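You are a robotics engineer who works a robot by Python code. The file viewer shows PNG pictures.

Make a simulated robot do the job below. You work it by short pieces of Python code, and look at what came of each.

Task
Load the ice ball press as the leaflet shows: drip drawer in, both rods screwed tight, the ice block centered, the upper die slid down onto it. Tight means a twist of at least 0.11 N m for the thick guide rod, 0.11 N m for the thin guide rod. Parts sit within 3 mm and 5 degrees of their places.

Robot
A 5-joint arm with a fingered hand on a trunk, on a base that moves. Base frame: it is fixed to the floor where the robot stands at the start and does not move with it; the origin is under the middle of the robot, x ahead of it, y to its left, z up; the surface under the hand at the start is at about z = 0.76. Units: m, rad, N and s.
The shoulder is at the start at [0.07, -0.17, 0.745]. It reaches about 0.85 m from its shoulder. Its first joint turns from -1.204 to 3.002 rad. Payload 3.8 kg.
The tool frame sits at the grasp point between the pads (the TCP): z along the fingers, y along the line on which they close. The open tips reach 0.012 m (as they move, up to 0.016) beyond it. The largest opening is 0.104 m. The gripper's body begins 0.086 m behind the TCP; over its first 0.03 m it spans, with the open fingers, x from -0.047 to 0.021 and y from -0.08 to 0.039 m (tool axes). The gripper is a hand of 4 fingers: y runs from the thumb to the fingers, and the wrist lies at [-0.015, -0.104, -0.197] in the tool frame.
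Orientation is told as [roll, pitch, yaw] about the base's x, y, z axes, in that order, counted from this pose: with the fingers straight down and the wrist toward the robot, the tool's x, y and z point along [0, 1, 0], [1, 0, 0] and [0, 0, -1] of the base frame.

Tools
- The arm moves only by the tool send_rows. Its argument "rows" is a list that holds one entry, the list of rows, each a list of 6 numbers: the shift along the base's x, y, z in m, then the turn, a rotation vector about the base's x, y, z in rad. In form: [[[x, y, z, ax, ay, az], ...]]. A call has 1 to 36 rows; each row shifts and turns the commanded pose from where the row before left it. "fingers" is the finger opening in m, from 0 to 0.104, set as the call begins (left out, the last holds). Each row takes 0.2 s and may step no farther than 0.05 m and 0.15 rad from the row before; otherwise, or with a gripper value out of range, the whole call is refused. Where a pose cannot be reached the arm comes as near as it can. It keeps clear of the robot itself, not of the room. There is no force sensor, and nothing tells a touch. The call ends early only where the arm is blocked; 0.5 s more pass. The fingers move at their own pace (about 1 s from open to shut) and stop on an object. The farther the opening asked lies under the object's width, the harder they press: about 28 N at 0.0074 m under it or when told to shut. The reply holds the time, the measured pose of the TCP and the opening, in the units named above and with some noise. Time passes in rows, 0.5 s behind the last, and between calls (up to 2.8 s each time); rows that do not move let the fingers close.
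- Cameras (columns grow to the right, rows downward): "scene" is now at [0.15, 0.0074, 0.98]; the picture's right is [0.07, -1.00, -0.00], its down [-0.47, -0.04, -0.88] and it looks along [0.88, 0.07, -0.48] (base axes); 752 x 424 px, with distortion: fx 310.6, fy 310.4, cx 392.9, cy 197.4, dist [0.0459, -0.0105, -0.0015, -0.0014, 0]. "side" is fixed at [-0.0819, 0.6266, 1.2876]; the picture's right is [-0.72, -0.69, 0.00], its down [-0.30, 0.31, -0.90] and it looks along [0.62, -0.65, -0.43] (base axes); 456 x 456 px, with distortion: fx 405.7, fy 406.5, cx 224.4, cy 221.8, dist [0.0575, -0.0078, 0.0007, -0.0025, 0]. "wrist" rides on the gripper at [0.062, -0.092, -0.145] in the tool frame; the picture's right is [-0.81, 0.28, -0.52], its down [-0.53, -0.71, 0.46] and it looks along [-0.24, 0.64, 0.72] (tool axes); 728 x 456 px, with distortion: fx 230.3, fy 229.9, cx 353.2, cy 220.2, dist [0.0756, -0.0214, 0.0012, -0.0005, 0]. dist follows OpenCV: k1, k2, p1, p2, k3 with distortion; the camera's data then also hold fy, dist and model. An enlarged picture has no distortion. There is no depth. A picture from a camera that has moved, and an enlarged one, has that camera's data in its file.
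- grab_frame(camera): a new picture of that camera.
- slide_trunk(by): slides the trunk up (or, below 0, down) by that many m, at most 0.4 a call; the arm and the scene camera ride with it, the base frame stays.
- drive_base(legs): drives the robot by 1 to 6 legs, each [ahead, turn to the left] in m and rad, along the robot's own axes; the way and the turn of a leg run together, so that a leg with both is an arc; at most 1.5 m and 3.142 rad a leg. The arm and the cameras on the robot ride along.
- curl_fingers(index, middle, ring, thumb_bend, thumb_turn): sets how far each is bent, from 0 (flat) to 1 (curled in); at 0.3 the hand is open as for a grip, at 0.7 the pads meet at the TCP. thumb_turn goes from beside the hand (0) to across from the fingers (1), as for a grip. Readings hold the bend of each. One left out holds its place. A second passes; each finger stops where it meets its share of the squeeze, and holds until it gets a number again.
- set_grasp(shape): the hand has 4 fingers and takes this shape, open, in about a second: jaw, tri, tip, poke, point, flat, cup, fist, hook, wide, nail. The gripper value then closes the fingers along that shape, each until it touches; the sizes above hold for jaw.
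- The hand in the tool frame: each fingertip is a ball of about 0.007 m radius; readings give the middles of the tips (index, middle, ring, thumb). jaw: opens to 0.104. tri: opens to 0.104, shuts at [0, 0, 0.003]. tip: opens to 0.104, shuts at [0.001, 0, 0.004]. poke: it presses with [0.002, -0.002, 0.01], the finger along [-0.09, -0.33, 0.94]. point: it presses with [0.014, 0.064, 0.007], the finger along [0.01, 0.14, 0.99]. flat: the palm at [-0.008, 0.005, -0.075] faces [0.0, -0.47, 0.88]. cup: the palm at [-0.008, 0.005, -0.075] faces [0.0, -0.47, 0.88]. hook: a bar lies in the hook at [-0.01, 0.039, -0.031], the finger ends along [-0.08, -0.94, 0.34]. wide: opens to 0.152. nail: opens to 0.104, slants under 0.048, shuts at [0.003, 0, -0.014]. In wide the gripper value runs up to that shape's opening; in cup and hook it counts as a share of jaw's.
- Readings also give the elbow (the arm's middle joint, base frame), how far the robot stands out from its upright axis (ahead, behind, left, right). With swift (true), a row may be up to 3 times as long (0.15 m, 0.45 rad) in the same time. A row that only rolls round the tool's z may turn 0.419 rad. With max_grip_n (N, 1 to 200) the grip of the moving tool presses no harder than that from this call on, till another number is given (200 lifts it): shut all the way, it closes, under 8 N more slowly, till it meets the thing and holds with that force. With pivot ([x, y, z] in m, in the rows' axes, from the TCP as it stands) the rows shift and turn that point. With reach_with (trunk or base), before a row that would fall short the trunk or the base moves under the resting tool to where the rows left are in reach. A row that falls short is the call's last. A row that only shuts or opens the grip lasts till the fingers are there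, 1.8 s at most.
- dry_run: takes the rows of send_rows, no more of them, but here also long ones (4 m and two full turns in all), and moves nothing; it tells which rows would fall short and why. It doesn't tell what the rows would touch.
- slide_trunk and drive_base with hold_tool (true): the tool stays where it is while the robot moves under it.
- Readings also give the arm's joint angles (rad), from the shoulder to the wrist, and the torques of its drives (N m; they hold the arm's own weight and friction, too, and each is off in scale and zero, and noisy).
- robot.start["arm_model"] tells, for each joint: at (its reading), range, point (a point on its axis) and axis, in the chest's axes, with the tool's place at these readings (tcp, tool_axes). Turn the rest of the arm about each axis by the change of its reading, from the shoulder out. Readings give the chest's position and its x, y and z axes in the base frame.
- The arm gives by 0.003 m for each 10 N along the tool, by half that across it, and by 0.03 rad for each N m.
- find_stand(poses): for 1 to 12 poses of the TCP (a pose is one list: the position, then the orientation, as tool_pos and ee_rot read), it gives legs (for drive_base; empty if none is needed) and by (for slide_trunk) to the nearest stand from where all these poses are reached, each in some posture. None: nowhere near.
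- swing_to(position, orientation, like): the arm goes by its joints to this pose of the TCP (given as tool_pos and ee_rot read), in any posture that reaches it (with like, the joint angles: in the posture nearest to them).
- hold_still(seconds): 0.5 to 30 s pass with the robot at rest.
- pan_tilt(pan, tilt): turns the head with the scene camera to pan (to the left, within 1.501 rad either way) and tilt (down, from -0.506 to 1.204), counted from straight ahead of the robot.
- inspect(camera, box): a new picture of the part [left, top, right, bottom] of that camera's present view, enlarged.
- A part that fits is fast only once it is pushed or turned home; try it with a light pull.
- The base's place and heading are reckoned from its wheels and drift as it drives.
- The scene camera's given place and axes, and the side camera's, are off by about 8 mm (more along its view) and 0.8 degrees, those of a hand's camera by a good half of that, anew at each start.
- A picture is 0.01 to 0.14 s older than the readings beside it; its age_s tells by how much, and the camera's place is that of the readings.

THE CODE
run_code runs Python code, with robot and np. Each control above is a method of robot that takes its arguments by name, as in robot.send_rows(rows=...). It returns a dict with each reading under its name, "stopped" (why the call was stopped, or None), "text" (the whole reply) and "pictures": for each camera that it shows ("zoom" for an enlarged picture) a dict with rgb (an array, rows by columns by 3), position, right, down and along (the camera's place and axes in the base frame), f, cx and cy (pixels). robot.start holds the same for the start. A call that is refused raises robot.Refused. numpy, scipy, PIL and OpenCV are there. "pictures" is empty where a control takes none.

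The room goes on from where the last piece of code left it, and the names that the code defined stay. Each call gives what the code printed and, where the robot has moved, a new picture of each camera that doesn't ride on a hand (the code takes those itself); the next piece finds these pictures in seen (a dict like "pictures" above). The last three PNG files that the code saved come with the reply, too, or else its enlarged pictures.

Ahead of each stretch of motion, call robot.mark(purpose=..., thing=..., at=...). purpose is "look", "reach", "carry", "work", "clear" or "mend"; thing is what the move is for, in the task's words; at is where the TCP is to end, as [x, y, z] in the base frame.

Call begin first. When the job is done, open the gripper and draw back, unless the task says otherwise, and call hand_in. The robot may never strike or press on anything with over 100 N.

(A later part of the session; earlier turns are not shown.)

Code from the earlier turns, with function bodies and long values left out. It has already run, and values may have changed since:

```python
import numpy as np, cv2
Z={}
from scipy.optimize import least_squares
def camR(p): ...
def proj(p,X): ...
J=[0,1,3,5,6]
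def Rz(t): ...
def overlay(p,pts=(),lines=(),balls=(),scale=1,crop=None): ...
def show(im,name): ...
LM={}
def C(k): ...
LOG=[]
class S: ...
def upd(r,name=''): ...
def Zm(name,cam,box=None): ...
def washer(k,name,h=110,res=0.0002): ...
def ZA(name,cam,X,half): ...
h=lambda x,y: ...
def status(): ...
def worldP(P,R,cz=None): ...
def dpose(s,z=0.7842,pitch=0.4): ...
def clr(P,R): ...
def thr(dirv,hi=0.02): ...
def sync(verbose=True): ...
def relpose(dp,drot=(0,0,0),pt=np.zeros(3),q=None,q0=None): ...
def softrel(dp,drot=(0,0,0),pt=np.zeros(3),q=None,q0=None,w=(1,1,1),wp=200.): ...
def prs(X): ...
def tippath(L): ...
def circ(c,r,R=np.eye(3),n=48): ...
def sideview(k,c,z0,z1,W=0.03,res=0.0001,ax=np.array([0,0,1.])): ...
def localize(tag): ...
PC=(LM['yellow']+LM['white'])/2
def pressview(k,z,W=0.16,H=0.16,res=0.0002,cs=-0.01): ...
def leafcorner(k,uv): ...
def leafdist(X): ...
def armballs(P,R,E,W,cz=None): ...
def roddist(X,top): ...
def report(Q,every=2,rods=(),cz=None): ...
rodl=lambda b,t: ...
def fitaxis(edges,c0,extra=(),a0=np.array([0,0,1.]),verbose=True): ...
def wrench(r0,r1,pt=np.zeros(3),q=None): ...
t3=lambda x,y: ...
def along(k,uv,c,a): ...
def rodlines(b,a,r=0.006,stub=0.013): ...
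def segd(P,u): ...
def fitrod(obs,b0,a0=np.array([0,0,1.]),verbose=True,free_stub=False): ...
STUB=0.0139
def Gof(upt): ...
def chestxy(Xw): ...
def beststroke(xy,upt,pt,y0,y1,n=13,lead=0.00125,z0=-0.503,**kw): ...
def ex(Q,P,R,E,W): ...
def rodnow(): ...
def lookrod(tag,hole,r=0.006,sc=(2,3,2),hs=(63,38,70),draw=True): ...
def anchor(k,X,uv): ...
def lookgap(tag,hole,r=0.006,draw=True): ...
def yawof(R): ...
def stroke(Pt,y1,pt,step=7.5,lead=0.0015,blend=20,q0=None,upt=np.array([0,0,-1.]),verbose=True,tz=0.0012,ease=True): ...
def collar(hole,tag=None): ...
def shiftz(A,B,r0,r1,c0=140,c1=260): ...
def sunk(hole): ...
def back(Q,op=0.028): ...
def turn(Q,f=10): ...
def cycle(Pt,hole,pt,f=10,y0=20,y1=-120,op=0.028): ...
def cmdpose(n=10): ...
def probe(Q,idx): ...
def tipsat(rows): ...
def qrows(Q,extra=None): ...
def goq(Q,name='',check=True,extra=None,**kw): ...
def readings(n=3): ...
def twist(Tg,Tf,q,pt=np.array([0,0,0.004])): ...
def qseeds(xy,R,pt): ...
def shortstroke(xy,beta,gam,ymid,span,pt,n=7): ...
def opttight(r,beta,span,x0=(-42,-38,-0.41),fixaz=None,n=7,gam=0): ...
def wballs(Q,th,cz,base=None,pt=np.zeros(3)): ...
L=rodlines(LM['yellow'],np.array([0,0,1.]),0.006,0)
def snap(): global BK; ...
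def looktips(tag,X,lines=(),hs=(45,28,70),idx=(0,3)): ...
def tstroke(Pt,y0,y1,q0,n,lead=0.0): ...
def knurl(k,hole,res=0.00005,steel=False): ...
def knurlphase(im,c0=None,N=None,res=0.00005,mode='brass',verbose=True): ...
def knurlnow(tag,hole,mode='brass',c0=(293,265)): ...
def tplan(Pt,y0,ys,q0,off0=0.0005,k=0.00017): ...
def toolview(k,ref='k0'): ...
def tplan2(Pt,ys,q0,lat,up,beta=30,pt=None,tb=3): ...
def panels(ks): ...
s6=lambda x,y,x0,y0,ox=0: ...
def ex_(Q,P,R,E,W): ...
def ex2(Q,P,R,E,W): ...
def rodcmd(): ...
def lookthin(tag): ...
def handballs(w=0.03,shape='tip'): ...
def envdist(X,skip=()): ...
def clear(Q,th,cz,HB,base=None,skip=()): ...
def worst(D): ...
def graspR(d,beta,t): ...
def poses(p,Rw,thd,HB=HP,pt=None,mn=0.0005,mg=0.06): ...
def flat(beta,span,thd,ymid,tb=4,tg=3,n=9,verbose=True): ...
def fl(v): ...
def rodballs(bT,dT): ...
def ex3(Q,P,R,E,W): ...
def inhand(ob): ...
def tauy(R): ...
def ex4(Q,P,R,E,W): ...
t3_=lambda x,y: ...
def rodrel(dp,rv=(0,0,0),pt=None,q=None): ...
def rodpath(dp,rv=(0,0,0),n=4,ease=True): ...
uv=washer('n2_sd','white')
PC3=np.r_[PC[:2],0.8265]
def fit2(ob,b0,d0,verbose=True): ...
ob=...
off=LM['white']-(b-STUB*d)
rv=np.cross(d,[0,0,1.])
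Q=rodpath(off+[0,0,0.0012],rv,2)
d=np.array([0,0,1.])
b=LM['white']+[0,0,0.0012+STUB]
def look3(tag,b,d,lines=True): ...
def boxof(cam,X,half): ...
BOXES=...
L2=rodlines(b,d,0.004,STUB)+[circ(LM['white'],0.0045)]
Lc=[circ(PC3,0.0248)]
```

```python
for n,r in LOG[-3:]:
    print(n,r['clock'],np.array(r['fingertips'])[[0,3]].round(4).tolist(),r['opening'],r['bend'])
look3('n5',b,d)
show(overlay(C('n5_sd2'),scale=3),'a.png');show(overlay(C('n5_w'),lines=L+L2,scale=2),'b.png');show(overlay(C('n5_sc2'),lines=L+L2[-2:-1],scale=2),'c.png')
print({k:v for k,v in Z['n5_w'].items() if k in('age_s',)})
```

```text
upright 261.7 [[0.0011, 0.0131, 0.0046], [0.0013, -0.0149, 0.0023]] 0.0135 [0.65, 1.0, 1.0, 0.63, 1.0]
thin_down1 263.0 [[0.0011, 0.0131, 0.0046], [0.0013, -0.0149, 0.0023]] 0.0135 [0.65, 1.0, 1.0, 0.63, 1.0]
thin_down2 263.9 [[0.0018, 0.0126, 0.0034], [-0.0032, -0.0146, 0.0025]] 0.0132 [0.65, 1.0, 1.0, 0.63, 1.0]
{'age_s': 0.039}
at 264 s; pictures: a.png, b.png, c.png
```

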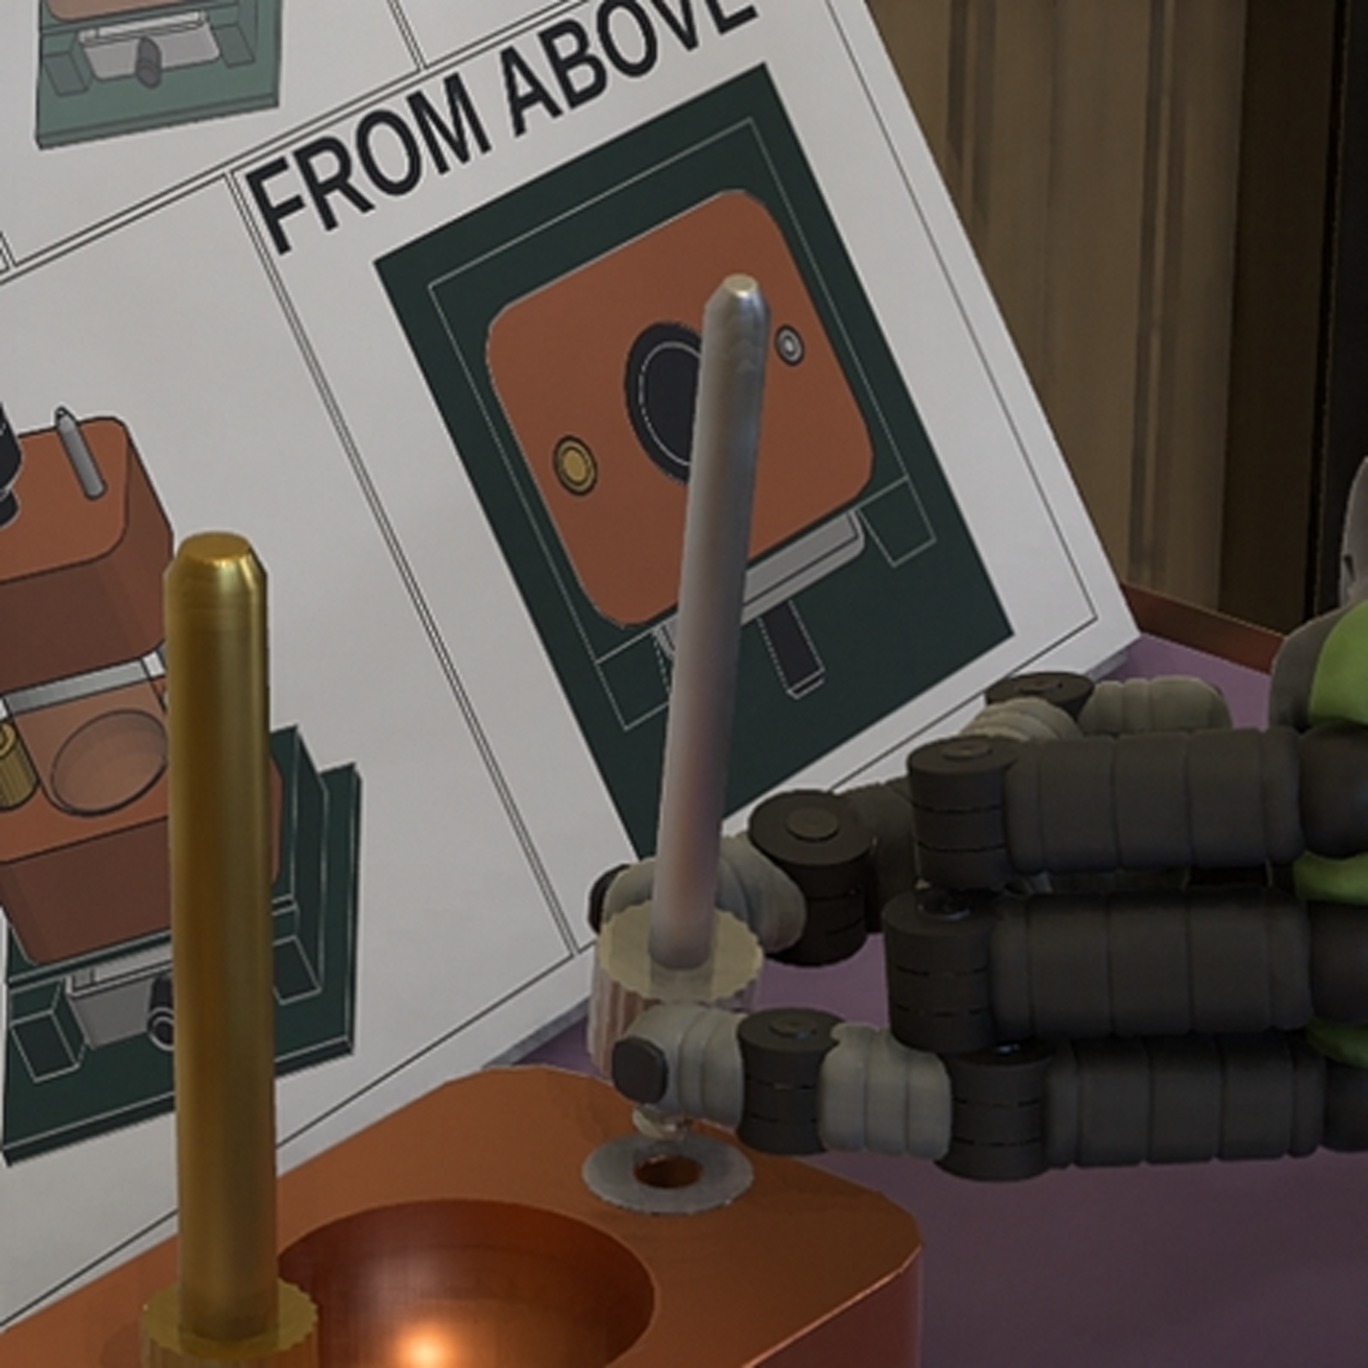

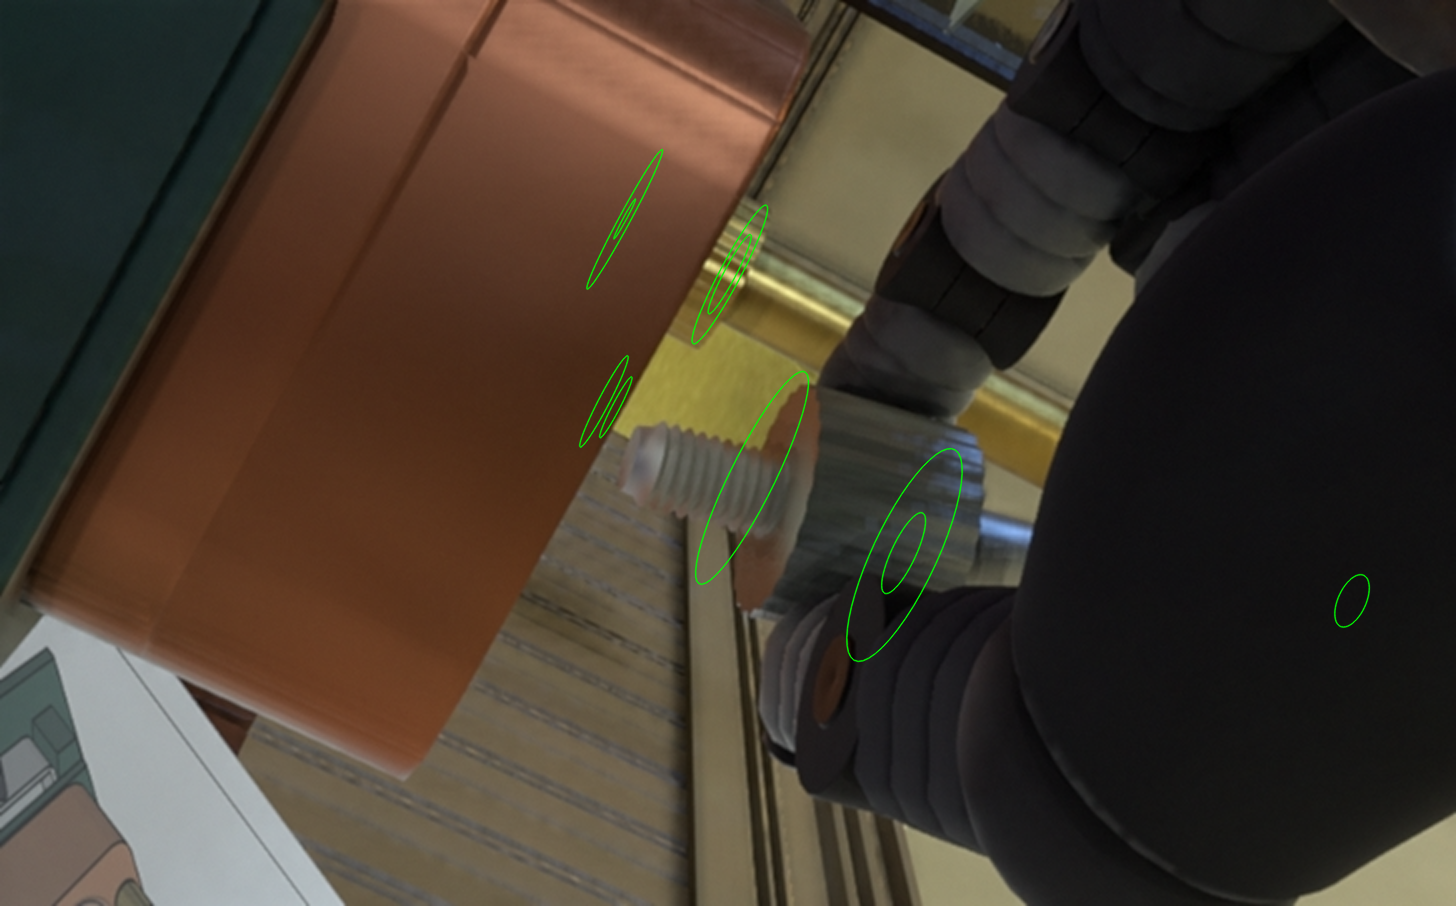

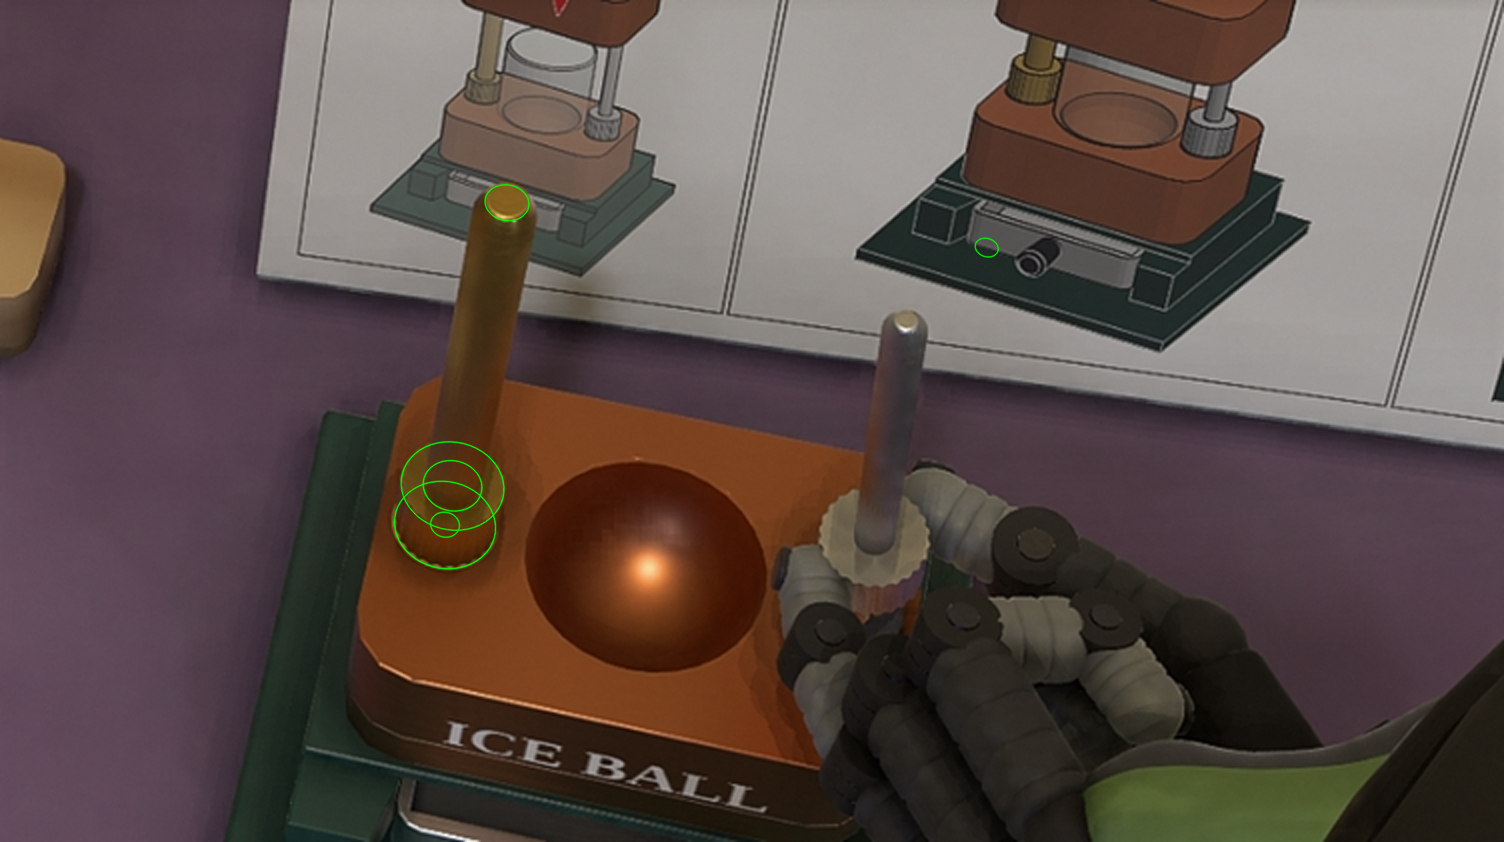

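```python
anchor('n4_sd',LM['white'],t3_(689.5,829))
ob=[('n4_sc',h(992,383),0.016,(1,1)),('n5_sc2',h(905,320),0.118,(1,1)),('n4_sd',t3_(711,410),0.016,(1,1)),('n5_sd2',t3_(740,284),0.118,(1,1)),('n4_sd',t3_(678,754),-STUB,(1,0.3))]
b,d=fit2(ob,b,d)
L2=rodlines(b,d,0.004,STUB)+[circ(LM['white'],0.0045)]
ZA('n6_w','wrist',LM['white']+[0,0,0.005],40)
# die top outline
ex,ey=Rz(np.radians(2.9))[:,0],Rz(np.radians(2.9))[:,1]
out=[PC3+sx*0.038*ex+sy*0.0555*ey for sx,sy in((1,1),(1,-1),(-1,-1),(-1,1),(1,1))]
show(overlay(C('n4_sd'),lines=L2+[out],scale=3),'a.png');show(overlay(C('n5_w'),lines=L+L2+[out],scale=2),'b.png');show(overlay(C('n6_w'),lines=L2+[out],scale=2),'c.png')
print(C('n5_w')['position'])
for n,r in LOG[-4:]:print(n,np.array(r['joint torques'])[J])
```

```text
anchor n4_sd [-0.4  1.3]
res mm [ 0.02 -0.16 -0.02  0.03 -0.04  0.15  0.03 -0.07  0.13 -0.01] 
 stub off [ 3.36 -2.7   3.51] collar [ 0.99 -1.23 17.12] tilt deg [-9.78  6.05]
[ 0.4247 -0.162   0.808 ]
still [ 2.18 11.38 -1.75  0.71  0.05]
upright [-4.29  9.74  0.92  0.95  0.11]
thin_down1 [-3.35  8.92  0.99  0.89  0.12]
thin_down2 [-4.09  8.44  1.08  0.87  0.03]
at 264 s; pictures: a.png, b.png, c.png
```

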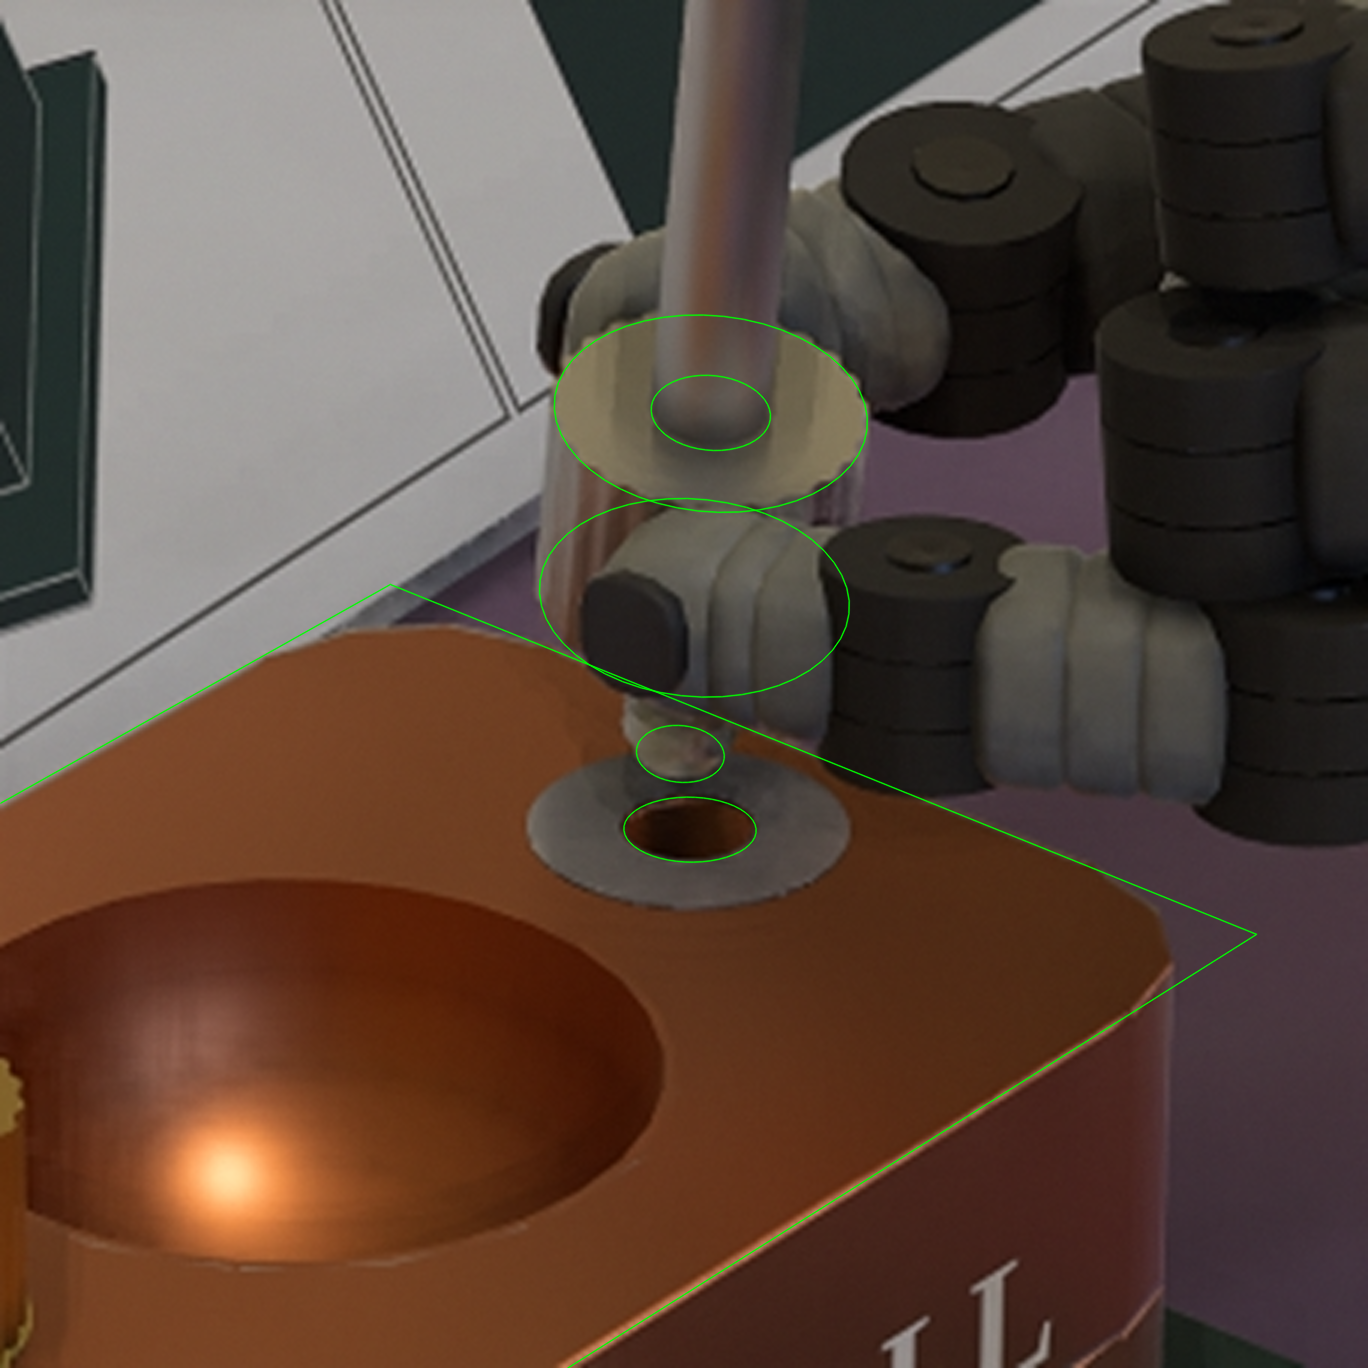

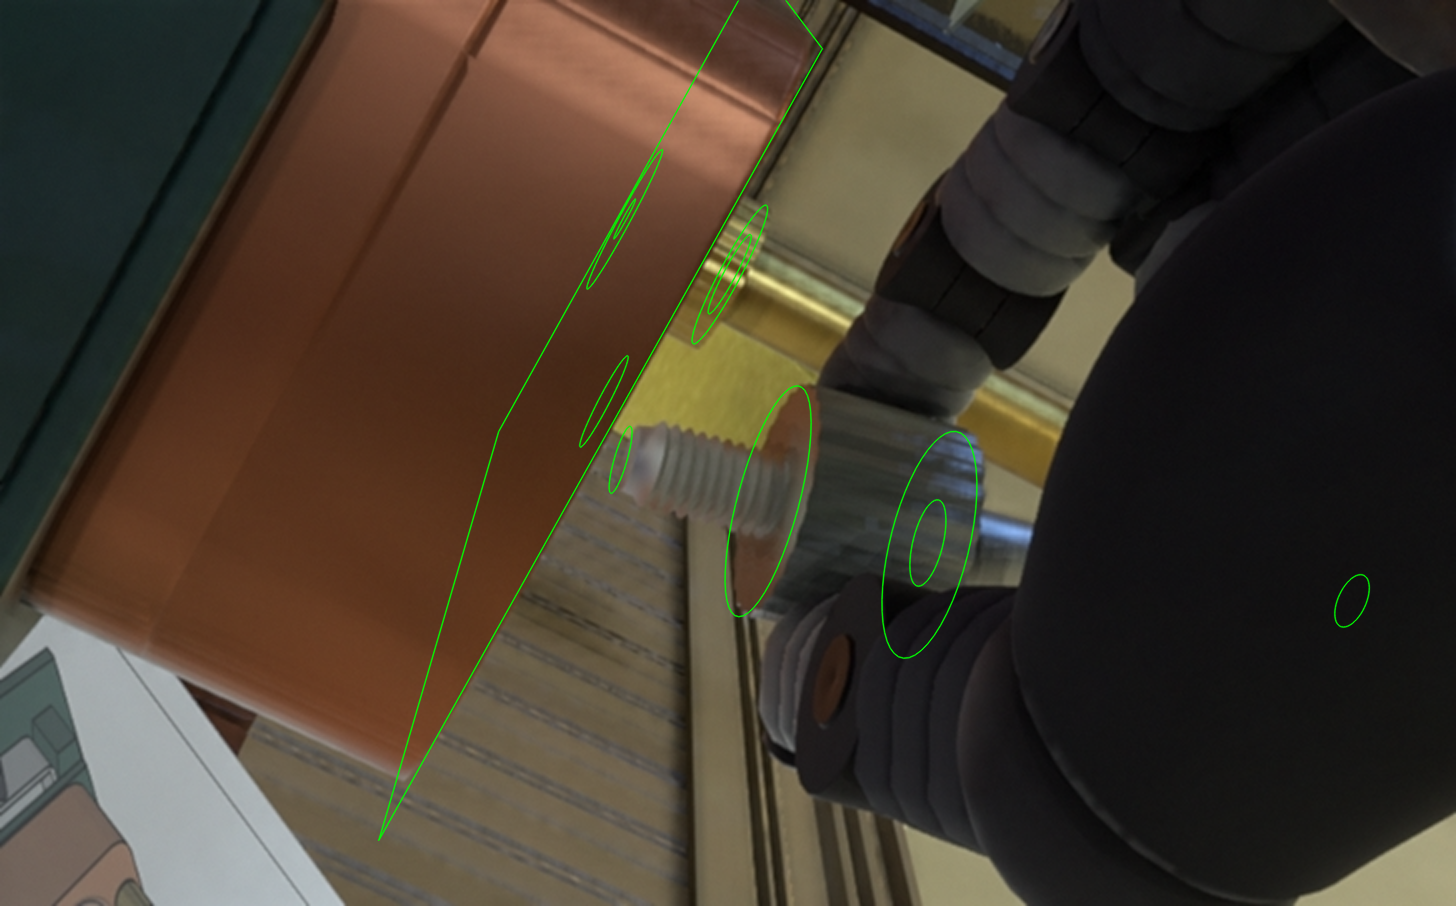

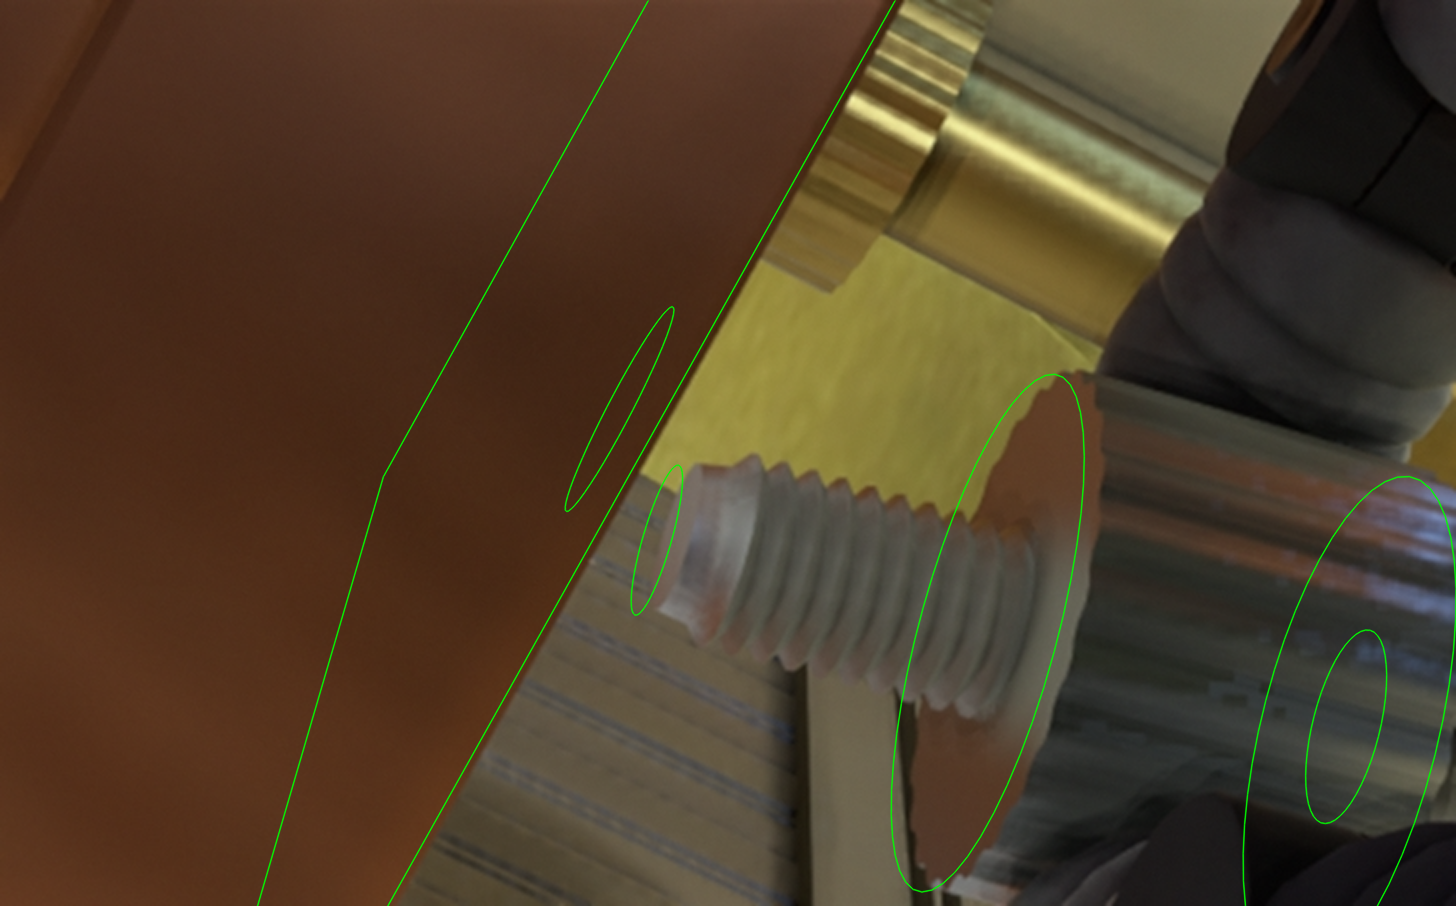

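```python
upd(robot.send_rows(rows=[[[0.]*6]*2],max_grip_n=13.0),'ease');status();print(S.r['fingertips'],S.r['bend'])
look3('n7',b,d)
show(overlay(C('n7_sd'),scale=3),'a.png');show(overlay(C('n7_sc'),lines=L+Lc,scale=2),'b.png');show(overlay(C('n7_sc2'),lines=L,scale=2),'c.png')
```

```text
t 264.7 tcp [0.4584 0.0085 0.8536] rpy [-83.4  -0.2 138.9] open 0.0146 | cz 1.3342 (1.3349) th 58.77 | meas-cmd [-1.9  1.1  2.1] [-0.18  0.21  0.33] dq [-0.005  0.004  0.014 -0.01   0.   ] tau [-3.71  9.06  0.86  0.95  0.08]
[[0.0011, 0.0143, 0.0043], [-0.0081, -0.0021, -0.0587], [-0.025, -0.0054, -0.0662], [0.0032, -0.0162, 0.0034]] [0.65, 1.0, 1.0, 0.63, 1.0]
at 265 s; pictures: scene, side, a.png, b.png, c.png
```

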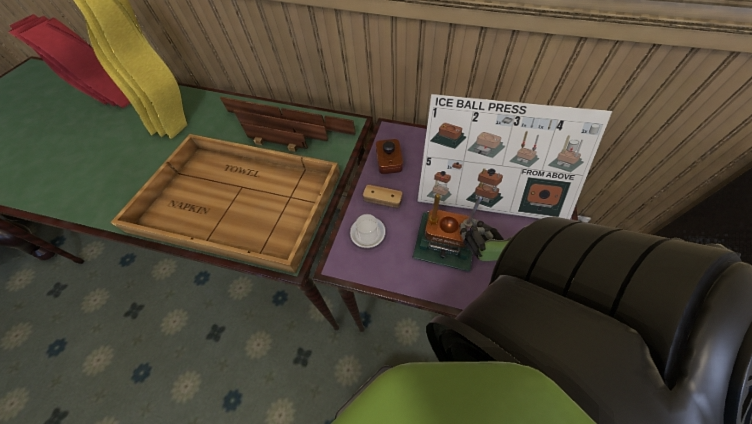

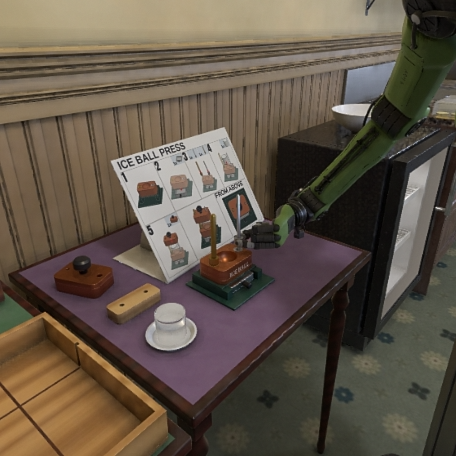

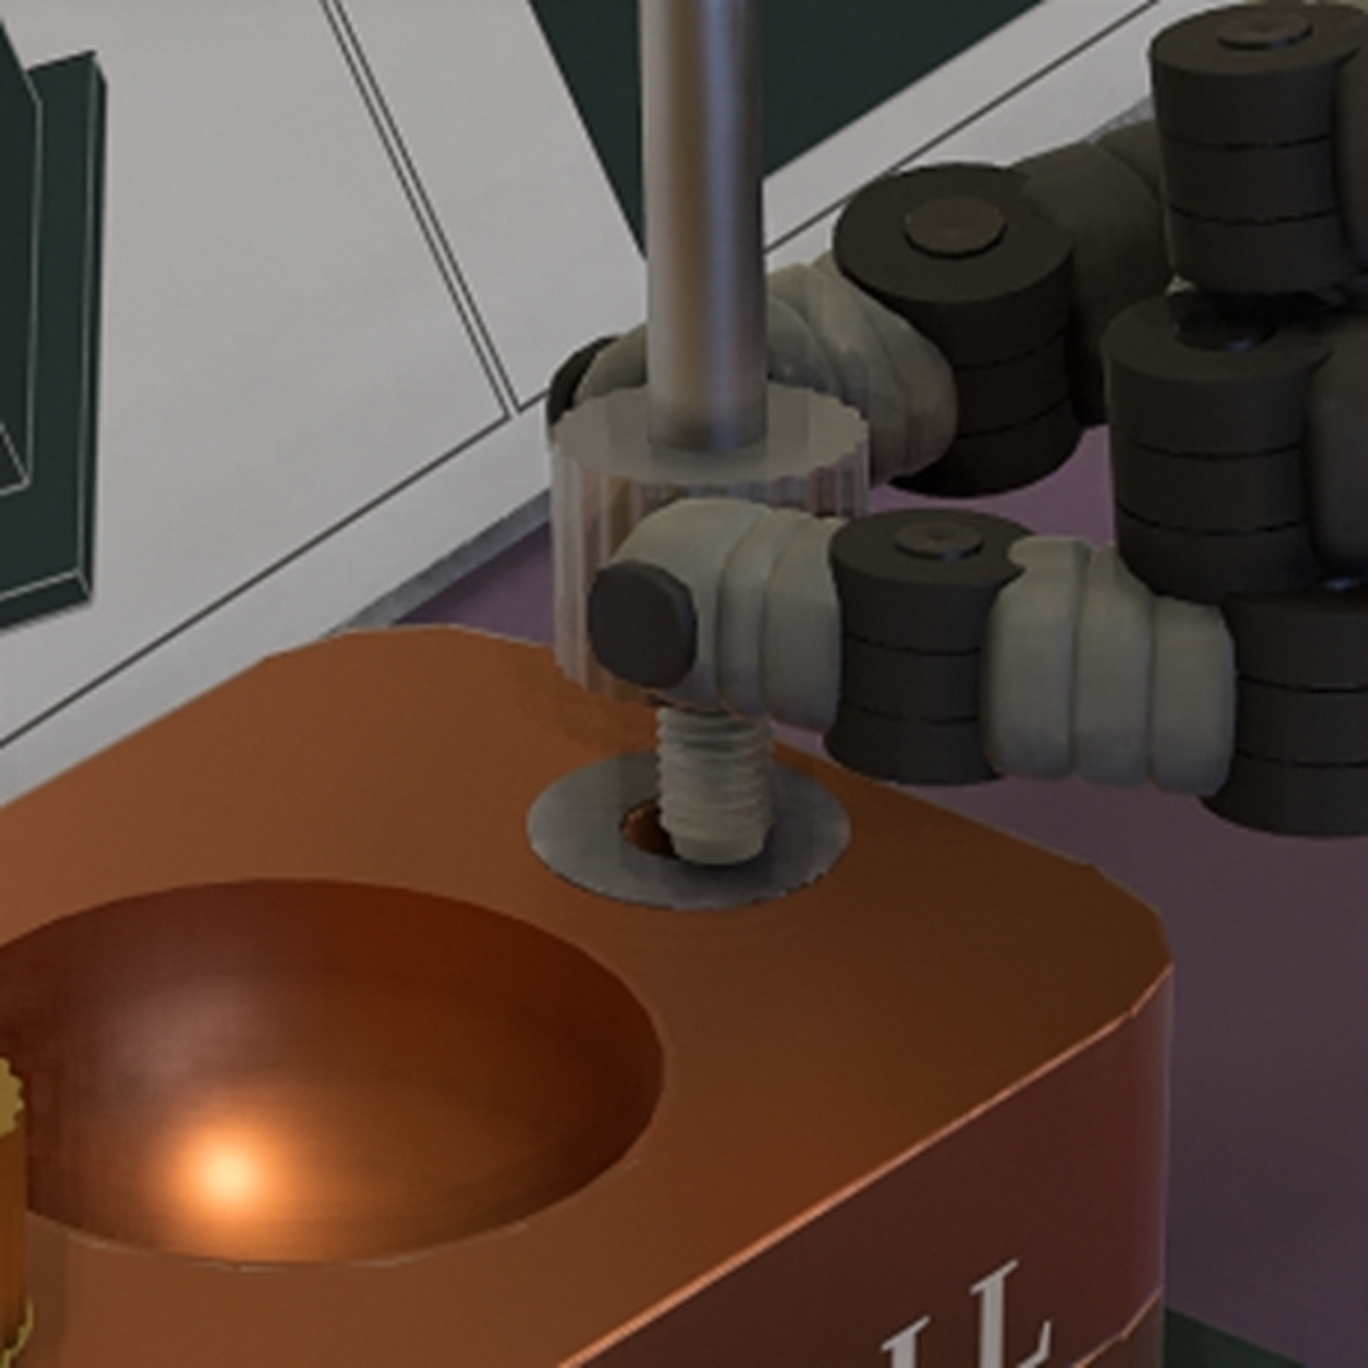

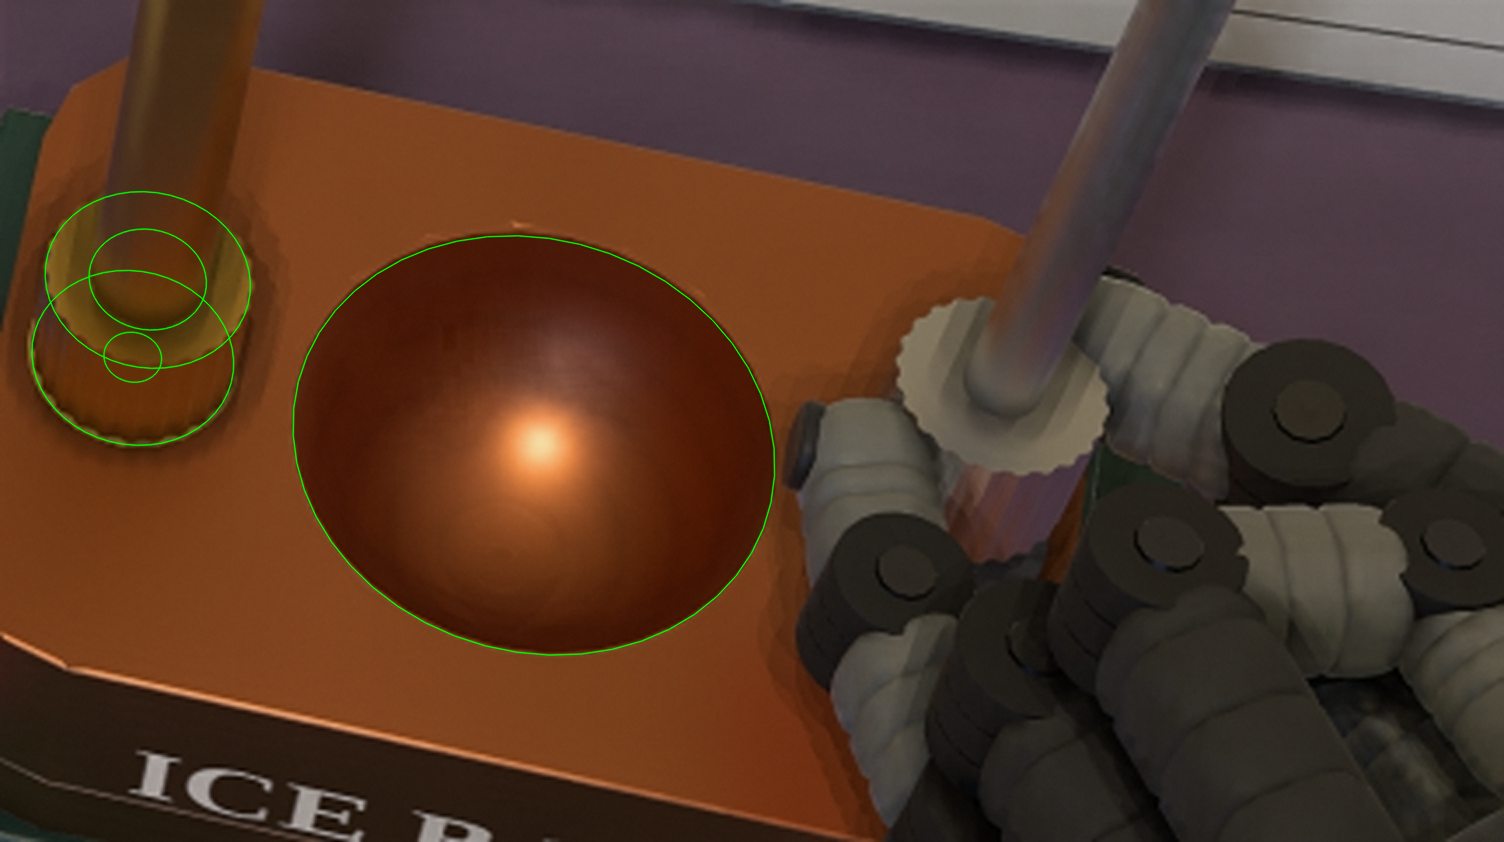

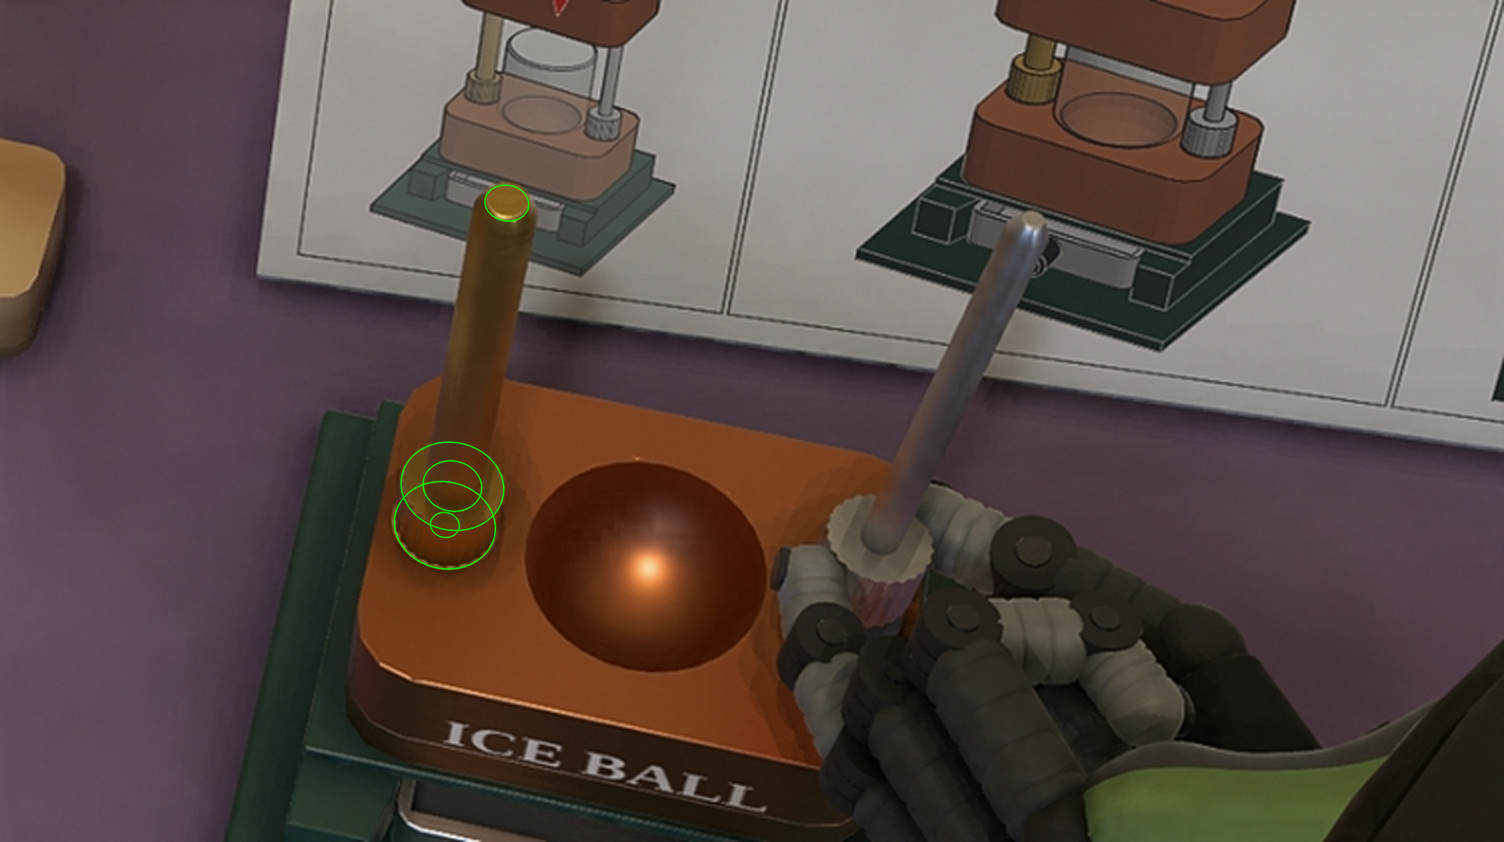

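```python
anchor('n7_sd',LM['white'],t3_(689.5,829))
ob=[('n7_sc',h(1003,385),0.016,(1,1)),('n7_sc2',h(1031,219),0.118,(1,1)),('n7_sd',t3_(708,432),0.016,(1,1)),('n7_sd',t3_(717,847),-STUB,(1,0.5))]
b,d=fit2(ob,b,d)
L2=rodlines(b,d,0.004,STUB)+[circ(LM['white'],0.0045)]
ZA('n8_w','wrist',LM['white']+[0,0,0.005],40);Zm('n8_sd2','side',BOXES['sd2'])
show(overlay(C('n7_sd'),lines=L2,scale=3),'a.png');show(overlay(C('n8_sd2'),lines=L+L2,scale=3),'b.png');show(overlay(C('n8_w'),lines=L2+[out],scale=2),'c.png')
```

```text
anchor n7_sd [-0.4  1.3]
res mm [ 0.01  0.11  0.   -0.02 -0.03  0.02 -0.05 -0.15] 
 stub off [-3.18  0.84  0.52] collar [-1.84  0.02 14.33] tilt deg [ 5.52 -3.37]
at 265 s; pictures: a.png, b.png, c.png
```

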